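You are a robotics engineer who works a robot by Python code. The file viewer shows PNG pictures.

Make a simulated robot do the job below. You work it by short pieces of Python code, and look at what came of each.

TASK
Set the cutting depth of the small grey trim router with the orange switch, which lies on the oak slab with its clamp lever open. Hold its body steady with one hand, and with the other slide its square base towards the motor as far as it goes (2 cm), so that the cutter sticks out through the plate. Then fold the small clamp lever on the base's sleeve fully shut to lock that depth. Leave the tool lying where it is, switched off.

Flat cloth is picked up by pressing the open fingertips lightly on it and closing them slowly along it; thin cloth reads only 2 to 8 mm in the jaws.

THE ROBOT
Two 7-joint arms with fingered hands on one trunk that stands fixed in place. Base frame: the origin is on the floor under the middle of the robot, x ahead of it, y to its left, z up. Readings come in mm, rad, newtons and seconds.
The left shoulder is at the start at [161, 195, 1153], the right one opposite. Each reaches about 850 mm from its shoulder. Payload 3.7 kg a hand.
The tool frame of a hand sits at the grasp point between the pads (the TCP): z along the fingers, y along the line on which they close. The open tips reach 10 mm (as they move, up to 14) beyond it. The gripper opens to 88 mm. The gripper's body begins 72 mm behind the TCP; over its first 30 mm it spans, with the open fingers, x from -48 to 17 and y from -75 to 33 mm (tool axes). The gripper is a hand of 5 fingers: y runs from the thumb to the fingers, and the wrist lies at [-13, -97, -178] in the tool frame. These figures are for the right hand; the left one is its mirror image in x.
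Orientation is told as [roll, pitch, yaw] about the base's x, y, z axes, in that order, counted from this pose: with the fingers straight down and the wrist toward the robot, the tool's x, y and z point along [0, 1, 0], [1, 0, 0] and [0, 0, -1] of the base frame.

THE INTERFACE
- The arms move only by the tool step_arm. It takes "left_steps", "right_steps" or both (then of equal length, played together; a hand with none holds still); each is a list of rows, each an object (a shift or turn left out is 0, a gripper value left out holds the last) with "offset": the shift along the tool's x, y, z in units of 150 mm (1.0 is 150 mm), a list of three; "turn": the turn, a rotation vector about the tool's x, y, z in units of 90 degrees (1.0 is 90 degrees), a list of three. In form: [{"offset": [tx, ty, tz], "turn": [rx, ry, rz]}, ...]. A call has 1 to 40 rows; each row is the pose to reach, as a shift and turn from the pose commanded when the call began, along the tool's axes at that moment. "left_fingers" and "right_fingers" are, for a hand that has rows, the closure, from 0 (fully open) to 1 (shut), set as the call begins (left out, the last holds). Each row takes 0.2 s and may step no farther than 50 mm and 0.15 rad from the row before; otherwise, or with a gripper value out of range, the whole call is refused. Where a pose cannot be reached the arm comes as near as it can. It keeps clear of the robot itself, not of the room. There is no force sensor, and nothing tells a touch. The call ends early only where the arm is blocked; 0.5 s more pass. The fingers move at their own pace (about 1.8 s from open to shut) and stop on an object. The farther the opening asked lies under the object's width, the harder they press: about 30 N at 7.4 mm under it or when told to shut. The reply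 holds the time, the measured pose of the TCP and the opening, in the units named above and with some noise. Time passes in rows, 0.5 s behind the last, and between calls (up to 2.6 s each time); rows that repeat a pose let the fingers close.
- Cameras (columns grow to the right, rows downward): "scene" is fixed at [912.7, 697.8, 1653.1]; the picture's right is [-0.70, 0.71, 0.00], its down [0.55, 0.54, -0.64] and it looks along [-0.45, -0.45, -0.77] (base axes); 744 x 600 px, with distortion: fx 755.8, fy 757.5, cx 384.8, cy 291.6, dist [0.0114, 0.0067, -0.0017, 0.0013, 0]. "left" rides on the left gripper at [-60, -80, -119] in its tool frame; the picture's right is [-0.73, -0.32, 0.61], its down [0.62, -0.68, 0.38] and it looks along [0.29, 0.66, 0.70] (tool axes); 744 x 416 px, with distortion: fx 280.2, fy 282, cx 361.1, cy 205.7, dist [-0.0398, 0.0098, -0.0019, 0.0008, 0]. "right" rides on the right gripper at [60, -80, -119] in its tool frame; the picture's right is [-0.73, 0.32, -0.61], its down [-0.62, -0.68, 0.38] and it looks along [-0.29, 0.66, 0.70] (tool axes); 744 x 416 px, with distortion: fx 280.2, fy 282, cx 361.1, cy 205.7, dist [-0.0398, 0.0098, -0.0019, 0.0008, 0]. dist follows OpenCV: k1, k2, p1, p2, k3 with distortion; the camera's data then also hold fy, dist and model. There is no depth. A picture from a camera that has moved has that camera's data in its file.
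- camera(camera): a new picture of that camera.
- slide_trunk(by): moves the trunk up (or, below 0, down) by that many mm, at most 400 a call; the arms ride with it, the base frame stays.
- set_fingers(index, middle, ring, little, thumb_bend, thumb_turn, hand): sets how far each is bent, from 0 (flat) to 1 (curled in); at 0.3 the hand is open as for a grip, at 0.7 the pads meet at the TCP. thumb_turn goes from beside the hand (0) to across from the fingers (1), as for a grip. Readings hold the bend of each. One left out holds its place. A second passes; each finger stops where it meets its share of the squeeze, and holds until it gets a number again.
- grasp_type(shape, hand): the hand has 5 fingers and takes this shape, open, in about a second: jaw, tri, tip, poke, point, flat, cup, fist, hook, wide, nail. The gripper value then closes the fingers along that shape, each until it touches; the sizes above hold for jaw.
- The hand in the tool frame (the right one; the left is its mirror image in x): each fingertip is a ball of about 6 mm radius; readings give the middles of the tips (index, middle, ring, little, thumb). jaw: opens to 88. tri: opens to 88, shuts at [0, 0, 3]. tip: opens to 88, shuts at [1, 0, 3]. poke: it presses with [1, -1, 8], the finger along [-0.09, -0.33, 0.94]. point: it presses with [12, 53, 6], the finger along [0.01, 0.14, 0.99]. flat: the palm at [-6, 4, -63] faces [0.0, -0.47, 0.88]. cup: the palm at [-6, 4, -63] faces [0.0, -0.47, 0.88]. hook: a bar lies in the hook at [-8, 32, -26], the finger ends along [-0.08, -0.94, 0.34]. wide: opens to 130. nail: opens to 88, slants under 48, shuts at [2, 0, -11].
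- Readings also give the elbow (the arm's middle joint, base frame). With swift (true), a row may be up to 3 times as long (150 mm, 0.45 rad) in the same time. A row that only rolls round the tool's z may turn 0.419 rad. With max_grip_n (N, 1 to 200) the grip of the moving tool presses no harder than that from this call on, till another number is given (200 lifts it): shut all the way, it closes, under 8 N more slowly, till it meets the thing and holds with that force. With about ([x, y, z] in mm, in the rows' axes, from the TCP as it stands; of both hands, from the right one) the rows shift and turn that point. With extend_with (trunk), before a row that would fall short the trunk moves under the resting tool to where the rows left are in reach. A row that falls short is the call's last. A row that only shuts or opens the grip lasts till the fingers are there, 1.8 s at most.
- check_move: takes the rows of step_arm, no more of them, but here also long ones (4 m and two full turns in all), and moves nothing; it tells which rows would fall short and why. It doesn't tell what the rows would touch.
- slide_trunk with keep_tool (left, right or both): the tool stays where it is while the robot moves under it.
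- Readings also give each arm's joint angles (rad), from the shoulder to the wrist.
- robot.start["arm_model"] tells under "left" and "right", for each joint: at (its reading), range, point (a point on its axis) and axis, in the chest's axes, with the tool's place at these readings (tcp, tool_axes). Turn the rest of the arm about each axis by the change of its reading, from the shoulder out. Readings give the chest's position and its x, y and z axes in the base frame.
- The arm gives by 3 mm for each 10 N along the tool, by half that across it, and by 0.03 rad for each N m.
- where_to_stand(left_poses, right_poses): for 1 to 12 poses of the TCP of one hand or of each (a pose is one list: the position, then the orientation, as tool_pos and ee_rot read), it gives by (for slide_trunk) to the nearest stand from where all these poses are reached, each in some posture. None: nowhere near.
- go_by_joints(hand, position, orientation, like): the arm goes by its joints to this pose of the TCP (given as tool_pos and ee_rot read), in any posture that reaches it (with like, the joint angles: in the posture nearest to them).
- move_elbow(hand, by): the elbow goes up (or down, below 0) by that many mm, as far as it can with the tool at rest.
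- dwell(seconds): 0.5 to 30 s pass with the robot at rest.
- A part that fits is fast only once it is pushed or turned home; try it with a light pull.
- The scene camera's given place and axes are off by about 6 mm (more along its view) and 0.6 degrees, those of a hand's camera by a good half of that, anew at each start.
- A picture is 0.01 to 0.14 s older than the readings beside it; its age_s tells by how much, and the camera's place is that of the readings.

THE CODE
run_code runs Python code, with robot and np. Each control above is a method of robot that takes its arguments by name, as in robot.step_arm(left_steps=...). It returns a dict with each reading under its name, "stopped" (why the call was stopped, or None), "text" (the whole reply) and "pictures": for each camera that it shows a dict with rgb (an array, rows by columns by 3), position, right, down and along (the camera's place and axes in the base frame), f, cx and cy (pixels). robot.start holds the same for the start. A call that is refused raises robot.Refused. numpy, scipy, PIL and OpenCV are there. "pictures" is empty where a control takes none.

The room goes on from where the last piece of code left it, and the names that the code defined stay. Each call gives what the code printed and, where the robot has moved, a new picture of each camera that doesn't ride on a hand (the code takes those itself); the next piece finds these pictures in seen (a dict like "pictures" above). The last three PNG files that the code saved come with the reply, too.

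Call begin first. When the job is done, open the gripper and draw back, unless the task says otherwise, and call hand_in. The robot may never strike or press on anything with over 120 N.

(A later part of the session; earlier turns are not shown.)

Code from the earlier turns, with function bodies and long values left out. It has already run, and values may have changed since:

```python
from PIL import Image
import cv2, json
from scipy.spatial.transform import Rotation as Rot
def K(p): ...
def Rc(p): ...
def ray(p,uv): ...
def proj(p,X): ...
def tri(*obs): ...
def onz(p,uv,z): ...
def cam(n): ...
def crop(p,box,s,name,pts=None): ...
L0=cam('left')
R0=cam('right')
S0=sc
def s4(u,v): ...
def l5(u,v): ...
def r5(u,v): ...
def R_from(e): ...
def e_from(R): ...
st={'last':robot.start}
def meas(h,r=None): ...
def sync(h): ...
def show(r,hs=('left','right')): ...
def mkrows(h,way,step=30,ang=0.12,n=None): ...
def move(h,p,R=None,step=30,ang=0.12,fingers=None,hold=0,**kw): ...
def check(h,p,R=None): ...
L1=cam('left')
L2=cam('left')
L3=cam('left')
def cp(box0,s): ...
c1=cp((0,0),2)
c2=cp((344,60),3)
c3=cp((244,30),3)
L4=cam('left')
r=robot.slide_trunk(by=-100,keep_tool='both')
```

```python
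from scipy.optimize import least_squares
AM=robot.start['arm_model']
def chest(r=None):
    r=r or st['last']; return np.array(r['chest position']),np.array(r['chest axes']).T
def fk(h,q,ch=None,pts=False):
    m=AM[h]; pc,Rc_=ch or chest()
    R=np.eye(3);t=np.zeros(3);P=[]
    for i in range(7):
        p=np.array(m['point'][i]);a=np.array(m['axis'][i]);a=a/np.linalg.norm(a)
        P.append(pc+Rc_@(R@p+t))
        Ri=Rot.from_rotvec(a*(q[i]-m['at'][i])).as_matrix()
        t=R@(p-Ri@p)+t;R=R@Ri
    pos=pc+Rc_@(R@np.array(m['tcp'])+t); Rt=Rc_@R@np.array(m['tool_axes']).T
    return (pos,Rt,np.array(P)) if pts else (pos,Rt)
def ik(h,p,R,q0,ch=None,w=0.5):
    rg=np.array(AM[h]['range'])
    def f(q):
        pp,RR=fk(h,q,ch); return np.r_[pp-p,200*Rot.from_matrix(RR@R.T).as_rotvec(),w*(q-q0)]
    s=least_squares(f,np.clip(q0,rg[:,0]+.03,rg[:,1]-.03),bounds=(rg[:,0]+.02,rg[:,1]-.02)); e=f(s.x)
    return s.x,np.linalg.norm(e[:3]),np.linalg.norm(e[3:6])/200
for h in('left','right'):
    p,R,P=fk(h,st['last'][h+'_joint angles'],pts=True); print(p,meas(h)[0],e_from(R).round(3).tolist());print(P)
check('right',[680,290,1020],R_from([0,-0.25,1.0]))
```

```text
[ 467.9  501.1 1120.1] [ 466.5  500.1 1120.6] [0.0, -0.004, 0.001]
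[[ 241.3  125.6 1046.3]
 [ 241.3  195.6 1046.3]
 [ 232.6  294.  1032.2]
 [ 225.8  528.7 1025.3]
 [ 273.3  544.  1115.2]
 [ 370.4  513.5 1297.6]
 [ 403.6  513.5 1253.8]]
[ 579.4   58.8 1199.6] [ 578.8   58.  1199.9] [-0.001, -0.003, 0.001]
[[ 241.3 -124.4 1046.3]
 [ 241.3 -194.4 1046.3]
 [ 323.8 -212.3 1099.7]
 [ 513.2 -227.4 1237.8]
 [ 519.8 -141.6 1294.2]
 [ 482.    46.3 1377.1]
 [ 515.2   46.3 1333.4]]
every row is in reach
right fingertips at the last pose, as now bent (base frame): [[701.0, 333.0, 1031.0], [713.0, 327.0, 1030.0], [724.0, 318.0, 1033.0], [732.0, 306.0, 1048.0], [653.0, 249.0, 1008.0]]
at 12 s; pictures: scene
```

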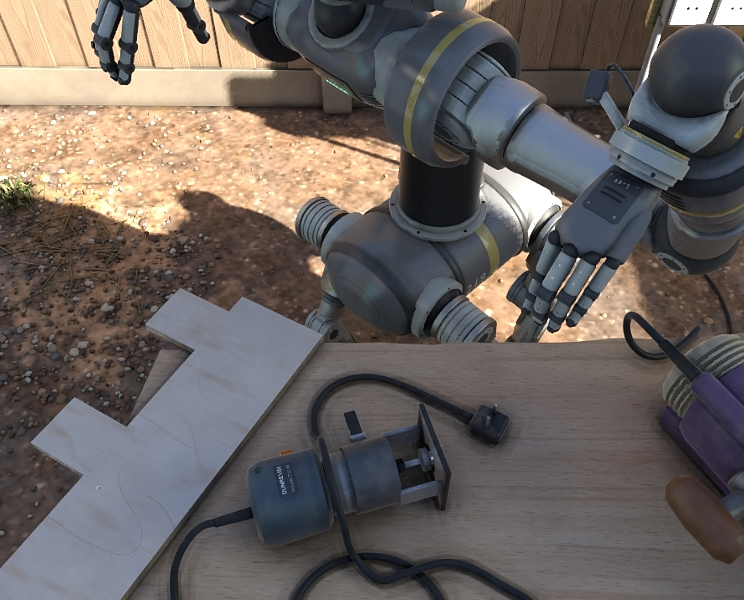

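```python
def bright(p,g=0.7):
    q=dict(p); q['rgb']=(255*(p['rgb']/255.)**g).astype(np.uint8); return q
move('right',[680,290,1020],R_from([0,-0.25,1.0]))
robot.dwell(seconds=0.5)
R1=cam('right'); crop(bright(R1),(0,0,744,416),2,'r.png')
move('right',[705,330,970],R_from([0,-0.15,1.08]))
robot.dwell(seconds=0.5)
R2=cam('right'); crop(bright(R2),(0,0,744,416),2,'r2.png')
print(st['last']['right_joint angles'])
```

```text
t 15.1 stopped None
  right [679.4, 290.8, 1020.7] [-0.001, -0.25, 0.999] w 87.7 err [-0.6  0.8  0.7] elbow [557.7, -133.5, 1129.8]
t 16.7 stopped None
  right [703.2, 330.8, 969.5] [0.005, -0.154, 1.077] w 87.7 err [-1.8  0.8 -0.5] elbow [548.6, -69.9, 1096.2]
[2.438, -0.291, -1.496, 1.0, -1.665, 0.899, -2.855]
at 17 s; pictures: scene, r.png, r2.png
```

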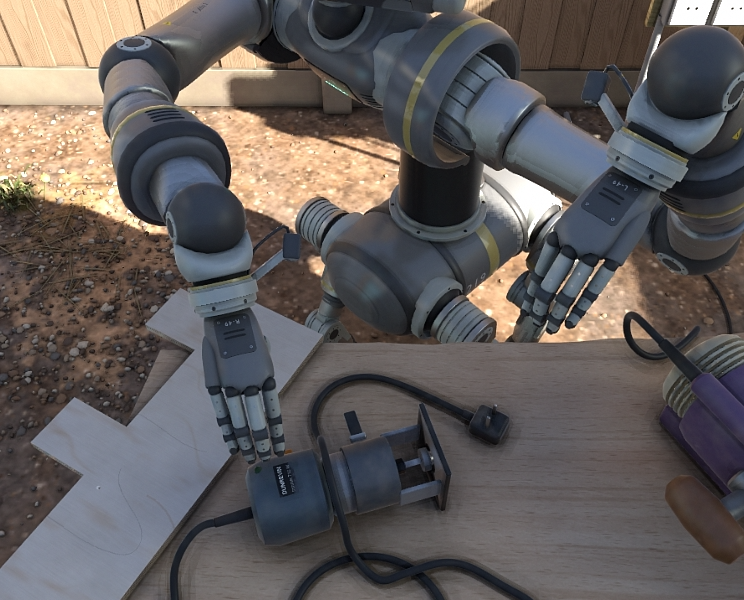

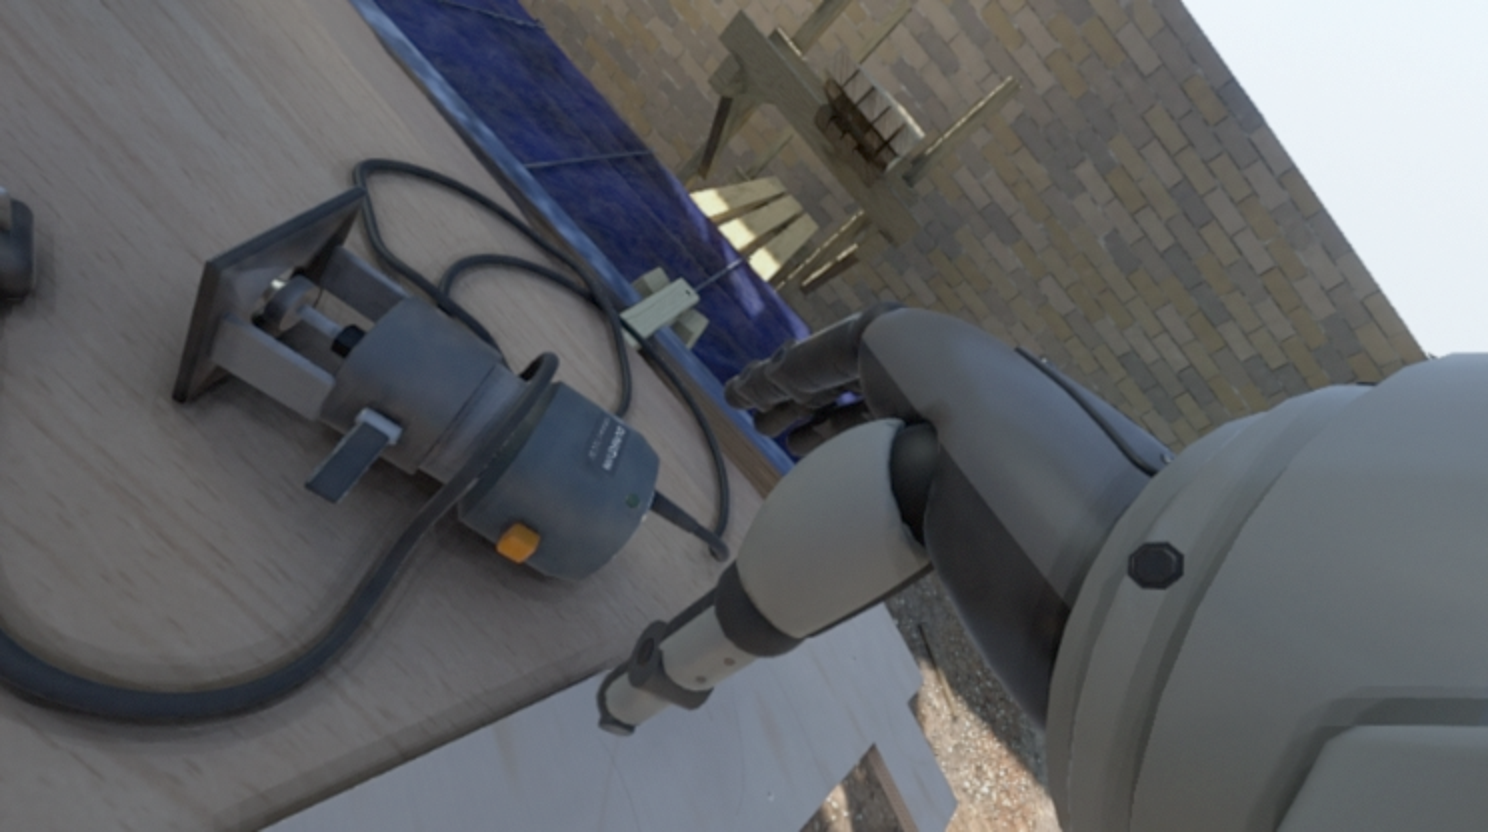

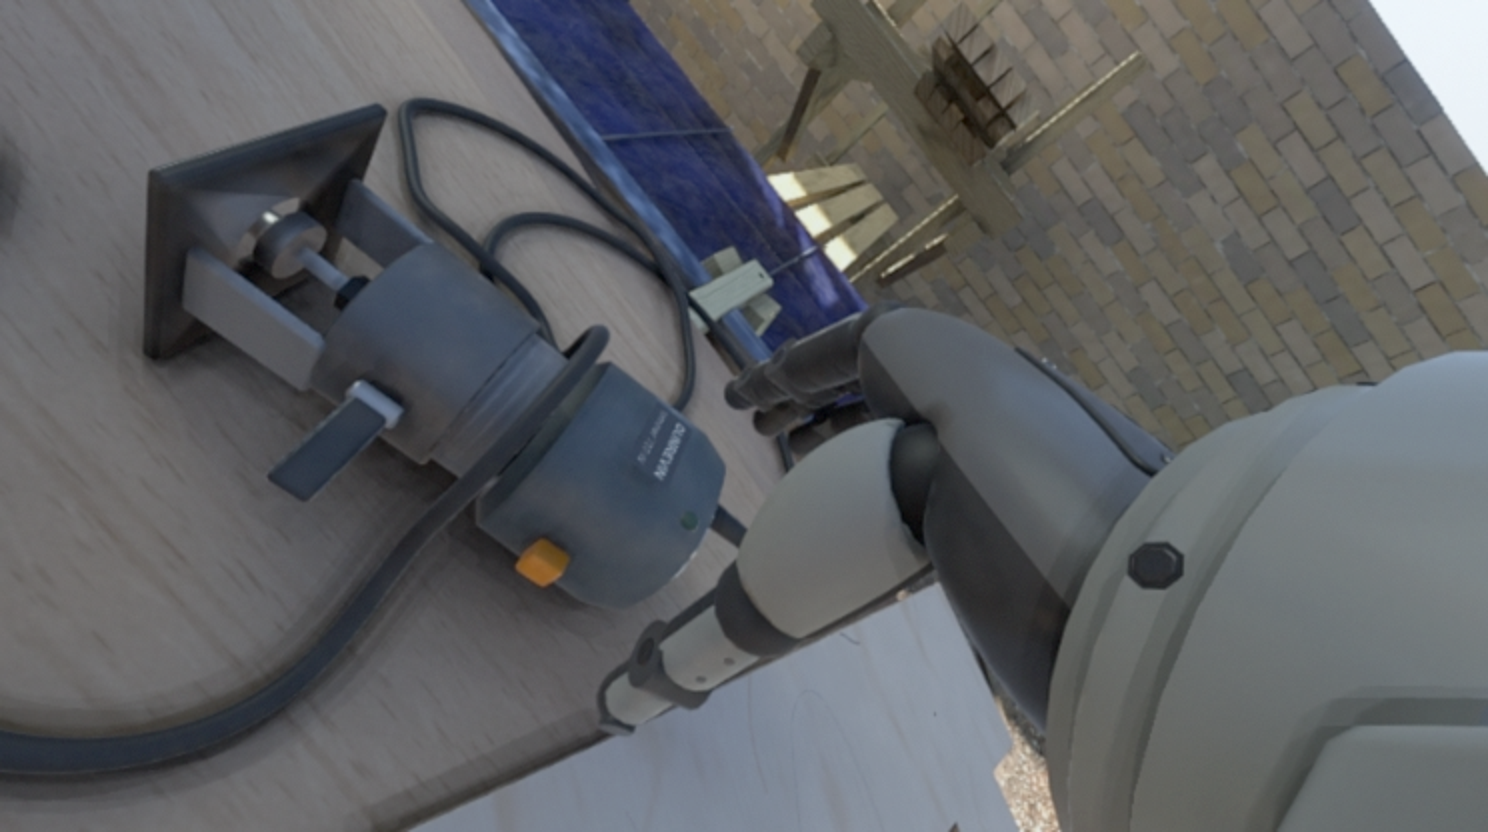

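```python
def tips(h,r=None):
    r=r or st['last']; p,R=meas(h,r); return p+np.array(r[h+'_fingertips'])@R.T
crop(bright(R2),(50,30,400,380),4,'r2.png',tips('right'))
crop(bright(R1),(60,60,400,380),4,'r.png')
L5=cam('left'); crop(bright(L5),(200,120,500,416),4,'l.png',tips('left'))
```

```text
at 17 s; pictures: r2.png, r.png, l.png
```

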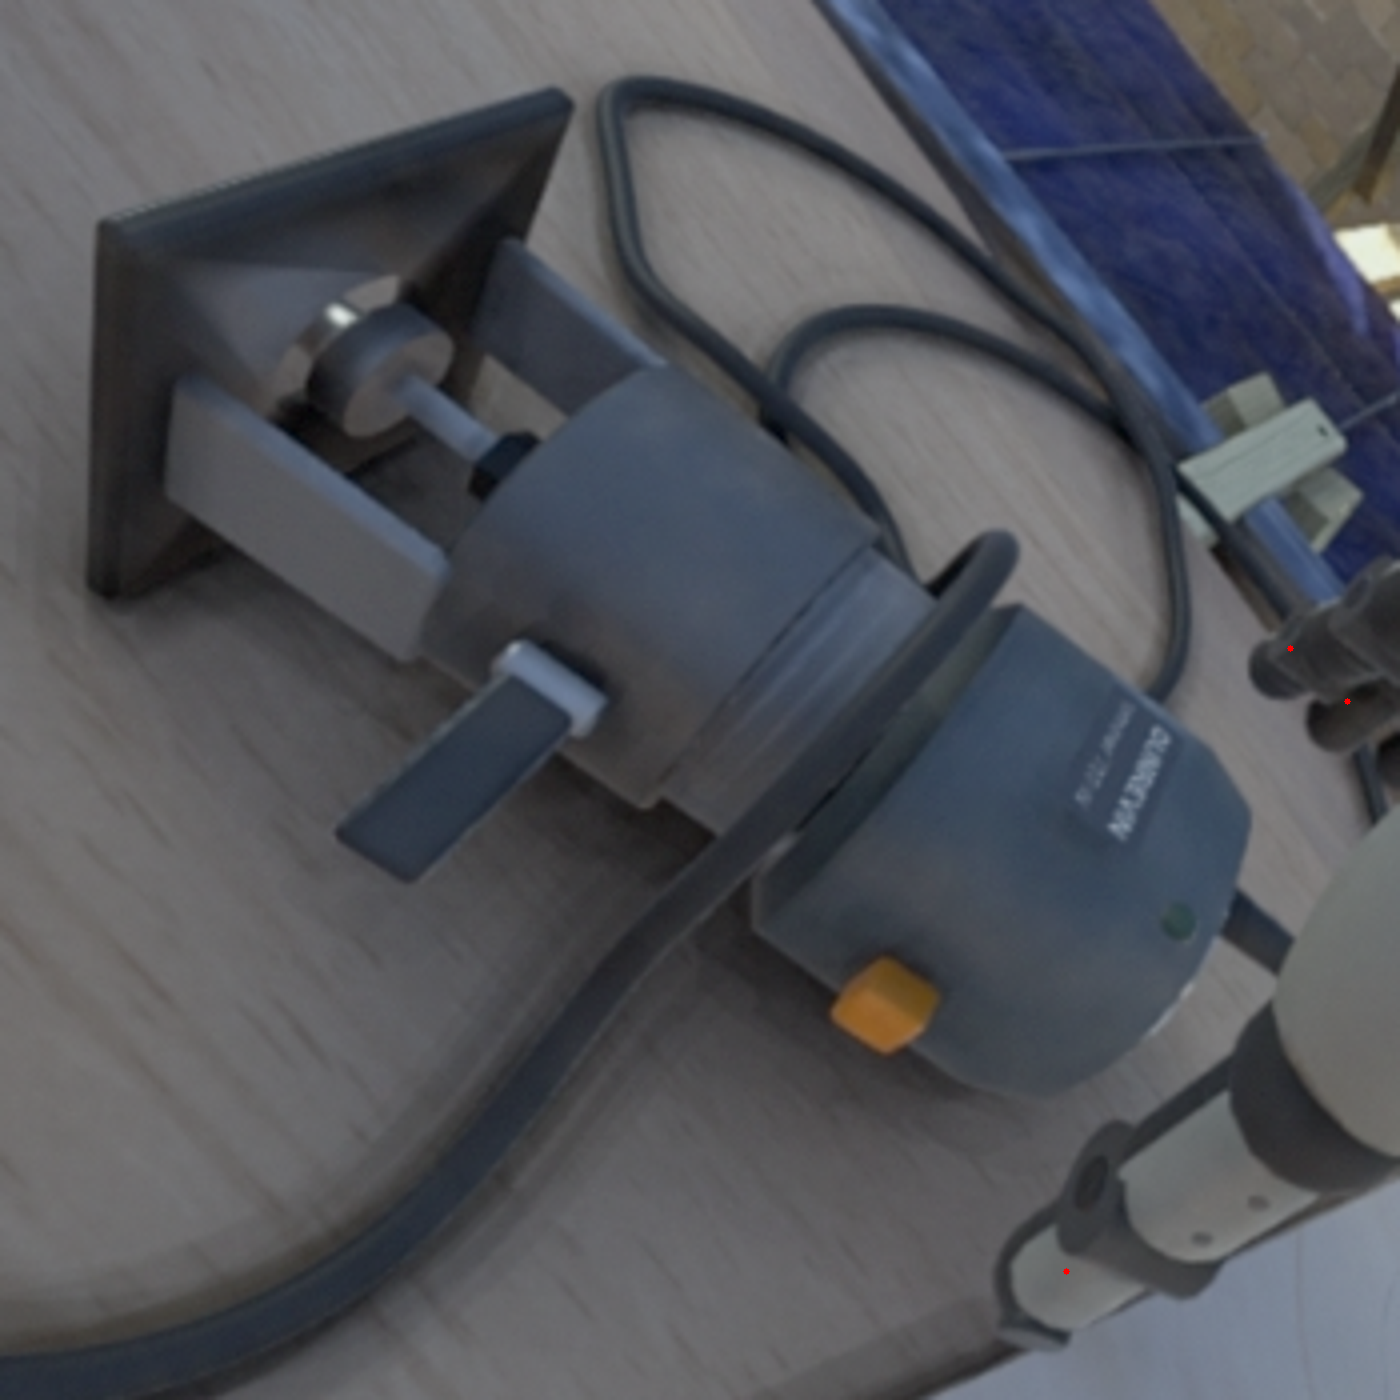

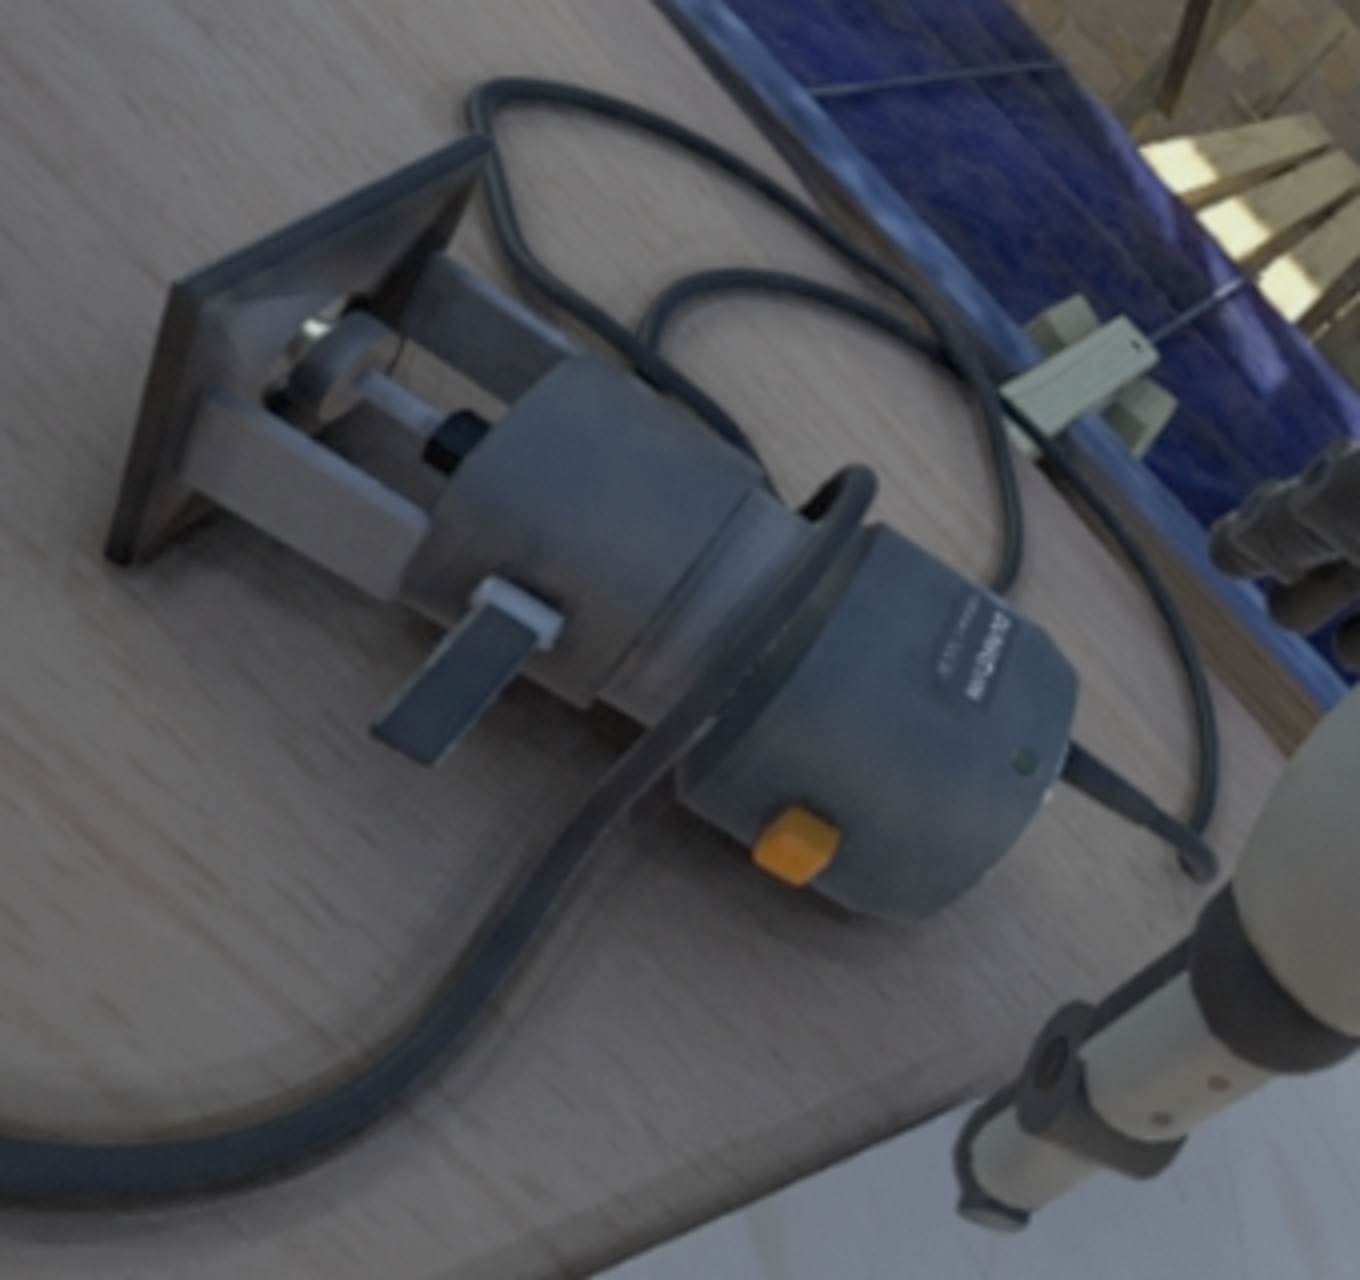

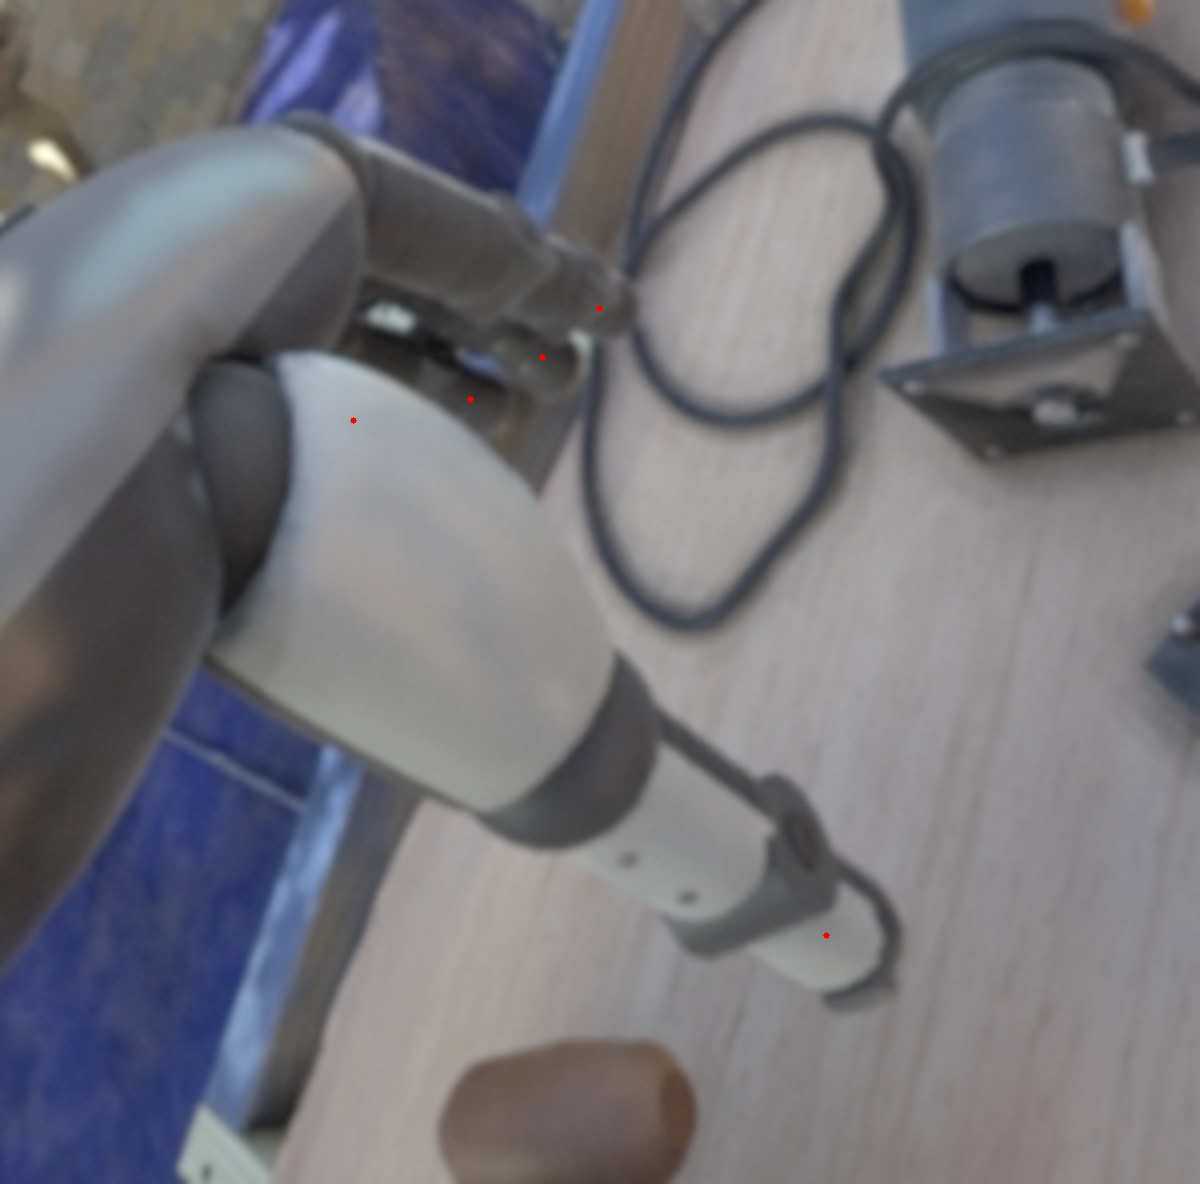

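```python
cR2=cp((50,30),4);cR1=cp((60,60),4);c4=cp((244,30),3);c5=cp((200,120),4)
views={'S':(S0,'s'),'L0':(L0,'l'),'L1':(L1,'l'),'L2':(L2,'l'),'L3':(L3,'l'),'L4':(L4,'l'),'L5':(L5,'l'),'R0':(R0,'r'),'R1':(R1,'r'),'R2':(R2,'r')}
T={
'green':{'S':s4(233,520),'L0':l5(395,172),'R0':r5(577,347),'L1':c1(831,229),'L2':c2(531,228),'L3':c3(542,466),'R1':cR1(1024,762),'R2':cR2(1178,919)},
'tipB':{'S':s4(617,284),'L0':l5(610,428),'R0':r5(32,665),'L1':c1(987,420),'L2':c2(1071,768),'L3':c3(657,1058),'R1':cR1(372,733),'R2':cR2(336,836)},
'tipM':{'S':s4(577,291),'L0':l5(603,400),'R0':r5(113,657),'L1':c1(981,396),'L2':c2(1035,693),'L3':c3(675,1003),'R1':cR1(433,766),'R2':cR2(410,883)},
'hinge':{'S':s4(632,386),'L0':l5(497,437),'L1':c1(903,420),'L2':c2(790,733),'R1':cR1(518,612),'R2':cR2(550,688),'L4':c4(408,562),'L5':c5(1138,158)},
'switch':{'L0':l5(514,272),'R0':r5(470,530),'L1':c1(910,297),'L2':c2(715,388),'L3':c3(656,658),'R1':cR1(797,846),'R2':cR2(886,1005),'L4':c4(406,437)},
'pTN':{'S':s4(890,253),'L0':l5(485,590),'R1':cR1(174,286),'R2':cR2(100,220),'L4':c4(398,697),'L5':c5(1145,318)},
'pTF':{'S':s4(1003,538),'L0':l5(232,657),'R1':cR1(478,134),'R2':cR2(556,86),'L4':c4(128,888),'L5':c5(882,378)},
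'pBN':{'L0':l5(585,695),'L1':c1(963,596),'R1':cR1(106,556),'R2':cR2(88,588),'L4':c4(607,848)},
'pBF':{'S':s4(978,682),'L0':l5(365,750),'L4':c4(358,985),'L5':c5(988,463)},
'ply1':{'L1':c1(707,135),'L2':c2(122,22),'L3':c3(490,20)},
'ply2':{'S':(324,336),'L0':(568,137),'R0':(68,274),'L1':c1(1418,370),'L4':c4(1055,258)},
}
names=list(T); vn=list(views)
def adj(p,m,e=np.zeros(6)):
    R=Rc(p); q=dict(p); q['position']=np.array(p['position'])+R.T@(m[:3]+e[:3])
    R2_=Rot.from_rotvec((m[3:]+e[3:])/1000).as_matrix()@R; q['right'],q['down'],q['along']=R2_; return q
X0=np.array([tri(*[(views[v][0],uv) for v,uv in T[n].items()])[0] for n in names])
def unpack(x): return dict(zip('slr',x[:18].reshape(3,6))),dict(zip(vn,x[18:18+6*len(vn)].reshape(-1,6))),x[18+6*len(vn):].reshape(-1,3)
def res(x):
    M,E,X=unpack(x); out=[]
    P={v:adj(views[v][0],M[views[v][1]],E[v]) for v in vn}
    for n,Xi in zip(names,X):
        for v,uv in T[n].items(): out+=list((proj(P[v],Xi)[0]-uv)/0.7)
    out+=list(M['s']/[4,4,7,7,7,7])+list(M['l']/[2,2,3,4,4,4])+list(M['r']/[2,2,3,4,4,4])
    for v in vn: out+=list(E[v]/([.01]*6 if v=='S' else [.4,.4,.4,1.5,1.5,1.5]))
    return np.array(out)
s=least_squares(res,np.r_[np.zeros(18+6*len(vn)),X0.ravel()],loss='soft_l1')
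M,E,X=unpack(s.x); print(M); print(np.sqrt(np.mean(s.fun**2)))
PT=dict(zip(names,X))
for n in names: print(n,PT[n])
V={v:adj(views[v][0],M[views[v][1]],E[v]) for v in vn}
```

```text
{'s': array([ 1.5, -0.2, 12.7, -1.5, -8.6,  4.2]), 'l': array([-0.5, -0.3, -1.1, -1.4, -5.5, -2.1]), 'r': array([ 0.2,  0.4, -6.6,  3. , -3.3, -1.6])}
0.6738585797967042
green [737.2 350.6 920.1]
tipB [604.9 356.8 887.6]
tipM [615.7 351.1 887.4]
hinge [627.5 385.9 894.4]
switch [694.7 342.3 881.6]
pTN [559.9 419.1 925.6]
pTF [602.1 496.6 925.4]
pBN [560.2 419.7 837.3]
pBF [602.1 497.2 837.5]
ply1 [1059.9  368.1  851.1]
ply2 [537.7 228.3 845.5]
at 17 s; pictures: none, as the robot has not moved
```

```python
def cal(p,k): return adj(p,M[k[0]])
def camc(n): return cal(cam(n),n)
O=(PT['pTN']+PT['pTF']+PT['pBN']+PT['pBF'])/4
l=(PT['pTF']+PT['pBF']-PT['pTN']-PT['pBN']);l[2]=0;l/=np.linalg.norm(l); a=np.array([l[1],-l[0],0]); Z=np.array([0,0,1.])
B=np.array([a,l,Z]).T
def W(*v): return O+B@np.array(v,float).ravel()
def loc(X): return (np.array(X)-O)@B
print(O,a.round(3).tolist())
for n in names: print(n,loc(PT[n]))
def circ(s,r,n=48): return np.array([W(s,r*np.cos(t),r*np.sin(t)) for t in np.linspace(0,2*np.pi,n+1)])
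def over(p,box,s,name,polys,pts=None,g=0.7):
    im=Image.fromarray(bright(p,g)['rgb']).crop(box); im=im.resize((int(im.width*s),int(im.height*s)),Image.BICUBIC); A=np.array(im).copy()
    cols=[(255,0,0),(0,255,0),(255,255,0),(0,255,255),(255,0,255)]
    for i,P in enumerate(polys):
        uv=((proj(p,P)+.5-box[:2])*s).astype(np.int32); cv2.polylines(A,[uv],False,cols[i%5],1,cv2.LINE_AA)
    if pts is not None:
        for u,v in proj(p,pts): cv2.circle(A,(int((u+.5-box[0])*s),int((v+.5-box[1])*s)),3,(255,0,0),-1)
    Image.fromarray(A).save(name)
prof=[(48,36),(97,36),(124,32.5),(130,43),(183,43),(200,37)]
polys=[circ(*q) for q in prof]
over(V['R2'],(50,30,400,380),4,'r2.png',polys)
over(V['S'],(230,380,470,570),6,'s.png',polys)
over(V['L2'],(400,100,744,416),4,'l.png',polys)
```

```text
[581.1 458.2 881.4] [0.879, -0.477, 0.0]
green [188.5 -20.1  38.7]
tipB [ 69.3 -77.8   6.1]
tipM [ 81.5 -77.5   6. ]
hinge [ 75.3 -41.3  13. ]
switch [155.1 -47.6   0.1]
pTN [ -0.  -44.4  44.2]
pTF [ 0.1 43.8 44. ]
pBN [  0.  -43.8 -44.2]
pBF [ -0.1  44.4 -44. ]
ply1 [463.8 149.2 -30.4]
ply2 [  71.5 -222.7  -36. ]
at 17 s; pictures: r2.png, s.png, l.png
```

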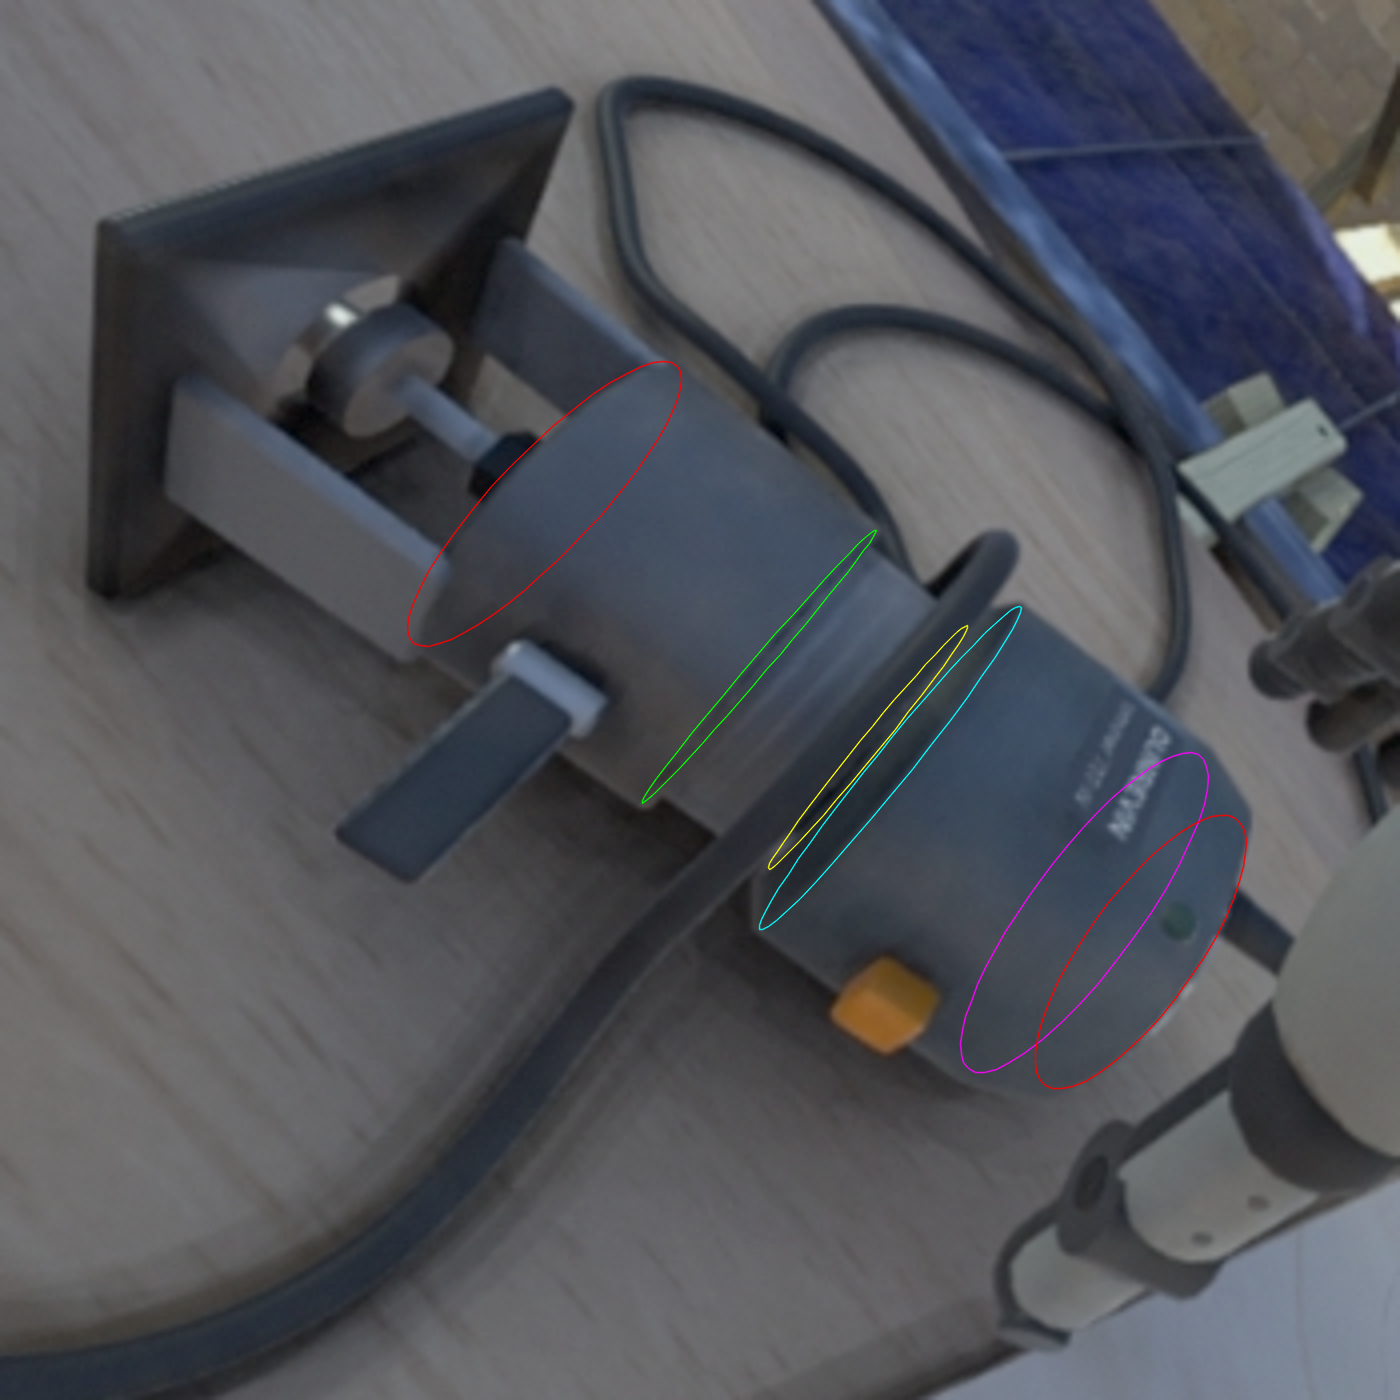

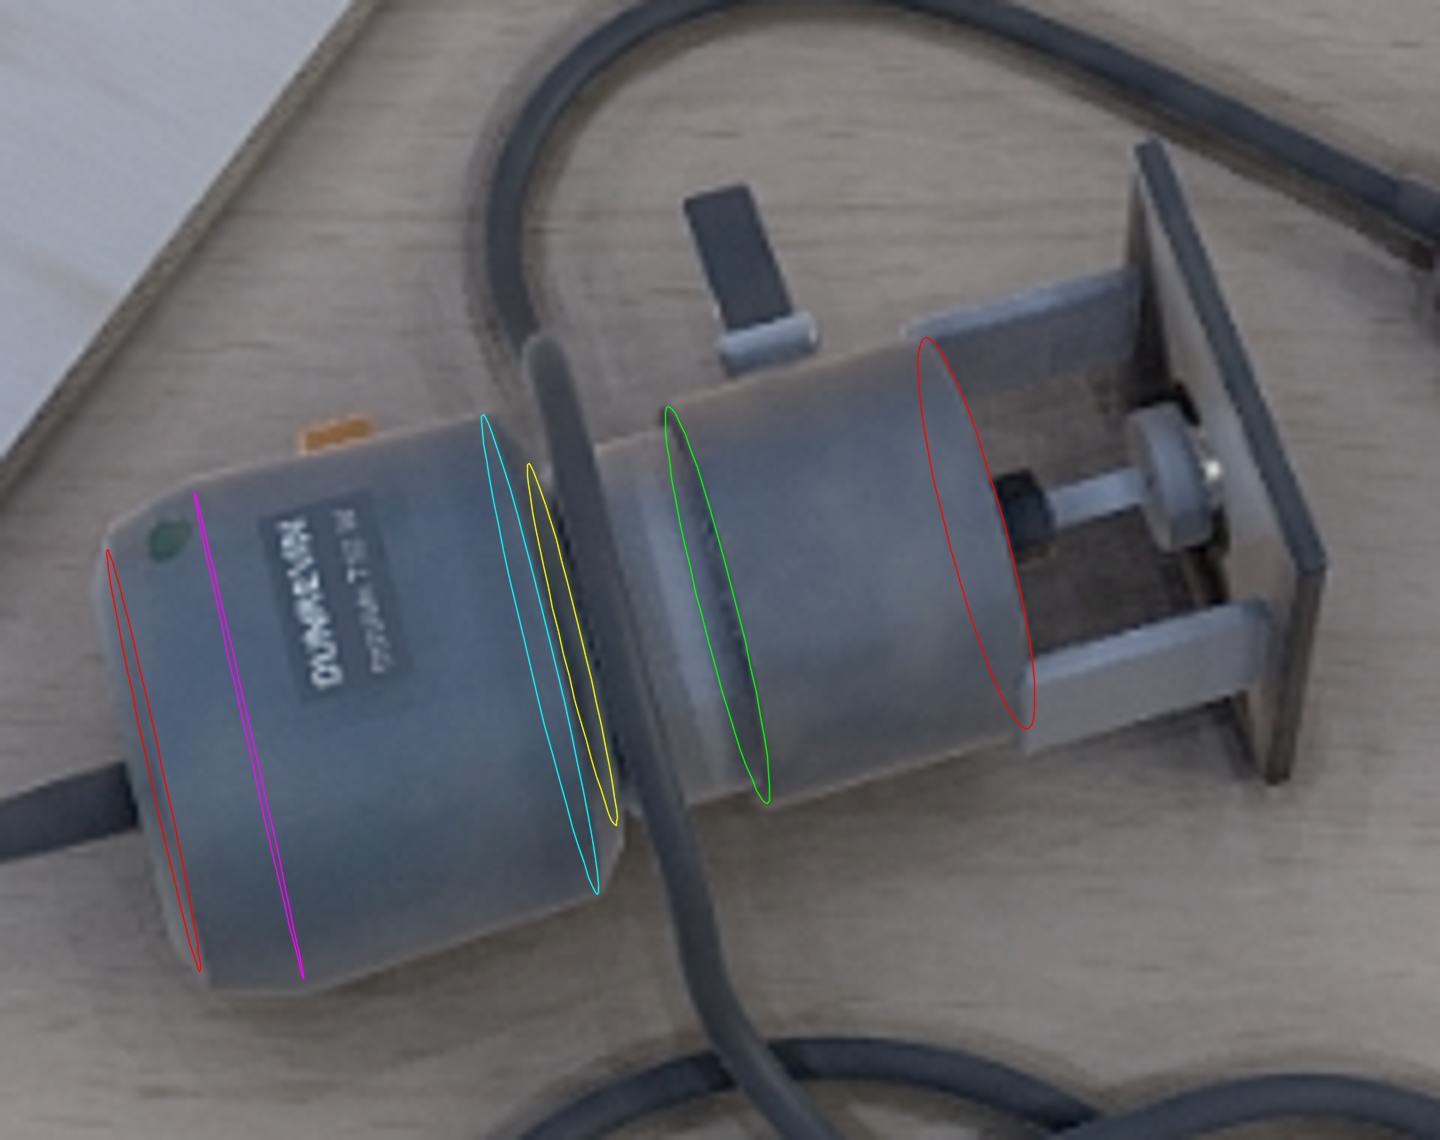

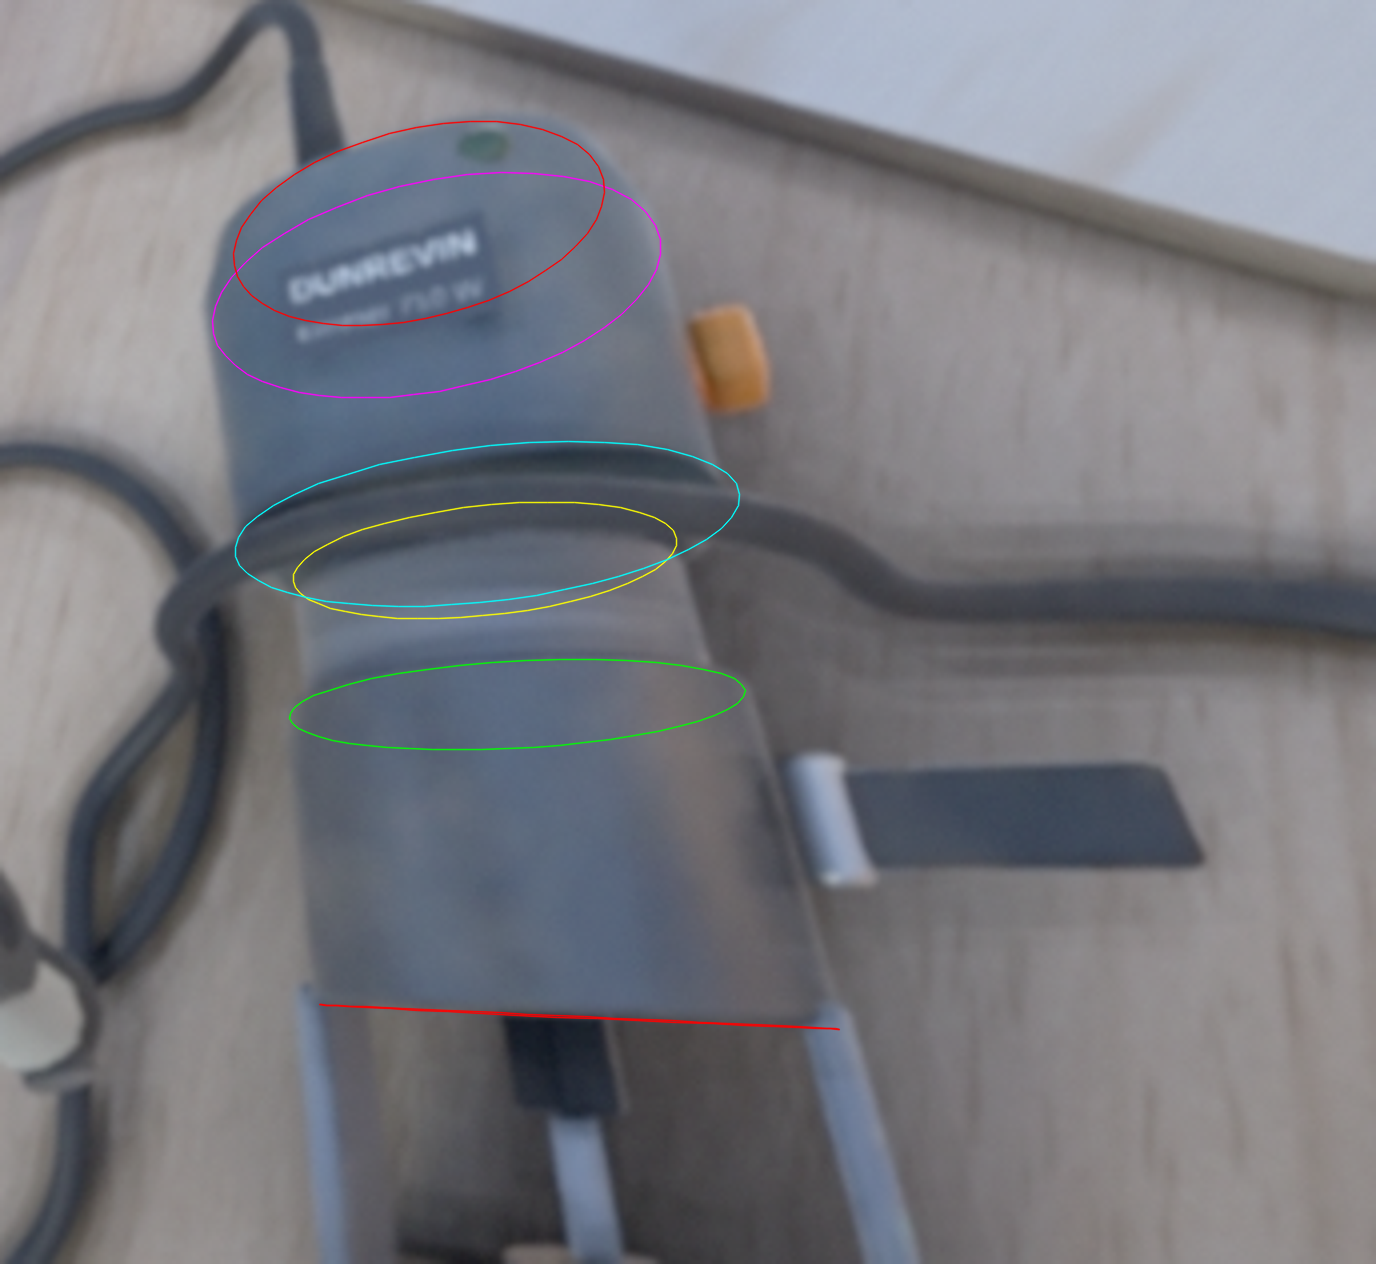

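```python
cS=cp((230,380),6); cL2=cp((400,100),4)
from scipy.spatial import cKDTree
def dense(P,n=40):
    P=np.array(P,float); return np.concatenate([np.linspace(P[i],P[i+1],n) for i in range(len(P)-1)])
curveS=[cS(*q) for q in [(520,150),(505,230),(515,300),(540,350),(555,400),(580,500),(603,600),(625,700),(655,810),(685,930),(715,1020),(760,1090)]]
curveR2=[cR2(*q) for q in [(430,1200),(520,1090),(600,985),(680,900),(760,830),(830,757),(900,675),(960,610),(1000,555),(990,545)]]
curveL2=[cL2(*q) for q in [(1300,610),(1100,598),(950,600),(890,590),(830,548),(760,517),(680,503),(550,497),(430,508),(300,535),(220,568),(175,615),(180,655)]]
DS=dense(curveS);DR=dense(curveR2)
tS=cKDTree(DS);tR=cKDTree(DR)
cordpts=[]
for uv in curveL2:
    o,d=ray(V['L2'],uv); ts=np.arange(150,330,.25); P=o+ts[:,None]*d
    eS=tS.query(proj(V['S'],P))[0]; eR=tR.query(proj(V['R2'],P))[0]
    i=np.argmin(eS**2+eR**2); q=loc(P[i]); cordpts.append(P[i]); print(q,'r',np.hypot(q[1],q[2]).round(1),eS[i].round(1),eR[i].round(1),'| S only',loc(P[np.argmin(eS)]),'R only',loc(P[np.argmin(eR)]))
polys=[circ(118,36),circ(118,40),circ(118,44),np.array(cordpts)]
over(V['L1'],(330,120,530,280),7,'l.png',polys)
over(V['L5'],(390,100,520,200),10,'l2.png',polys)
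```

```text
[ 107.2 -105.6  -25.3] r 108.6 3.4 10.7 | S only [ 112.2 -112.1  -47. ] R only [ 107.1 -105.4  -24.8]
[113.8 -87.5 -32.4] r 93.3 0.8 0.6 | S only [114.4 -88.1 -35. ] R only [113.4 -87.2 -31. ]
[113.1 -67.6 -20.5] r 70.6 0.5 0.6 | S only [113.6 -67.8 -22.2] R only [112.6 -67.3 -18.6]
[113.5 -59.4 -11.1] r 60.4 0.8 0.5 | S only [114.1 -59.7 -13.5] R only [113.2 -59.2 -10.2]
[115.1 -51.4  11.2] r 52.6 1.0 0.5 | S only [115.9 -51.6   8.3] R only [114.8 -51.3  12.1]
[116.7 -43.1  26. ] r 50.3 0.5 0.2 | S only [117.1 -43.1  24.8] R only [116.6 -43.   26.2]
[117.7 -33.6  34.9] r 48.5 0.1 0.4 | S only [117.9 -33.7  34.5] R only [117.5 -33.6  35.6]
[118.2 -17.9  45.3] r 48.7 0.5 0.4 | S only [118.6 -17.8  44.4] R only [117.9 -17.9  46.2]
[119.2  -1.6  46.9] r 46.9 0.2 0.2 | S only [119.3  -1.5  46.7] R only [119.   -1.6  47.4]
[119.6  19.5  44.1] r 48.2 0.4 0.4 | S only [120.   19.8  42.9] R only [117.9  18.3  48.4]
[120.3  37.6  32.4] r 49.6 0.5 0.5 | S only [119.9  37.2  33.5] R only [120.4  37.7  32.1]
[117.4  52.6  17.8] r 55.5 1.6 1.6 | S only [118.7  54.2  13.5] R only [122.4  58.6   2.2]
[119.2  65.6 -17.3] r 67.9 3.1 4.4 | S only [116.9  62.5  -9.2] R only [124.2  72.4 -34.9]
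at 17 s; pictures: l.png, l2.png
```

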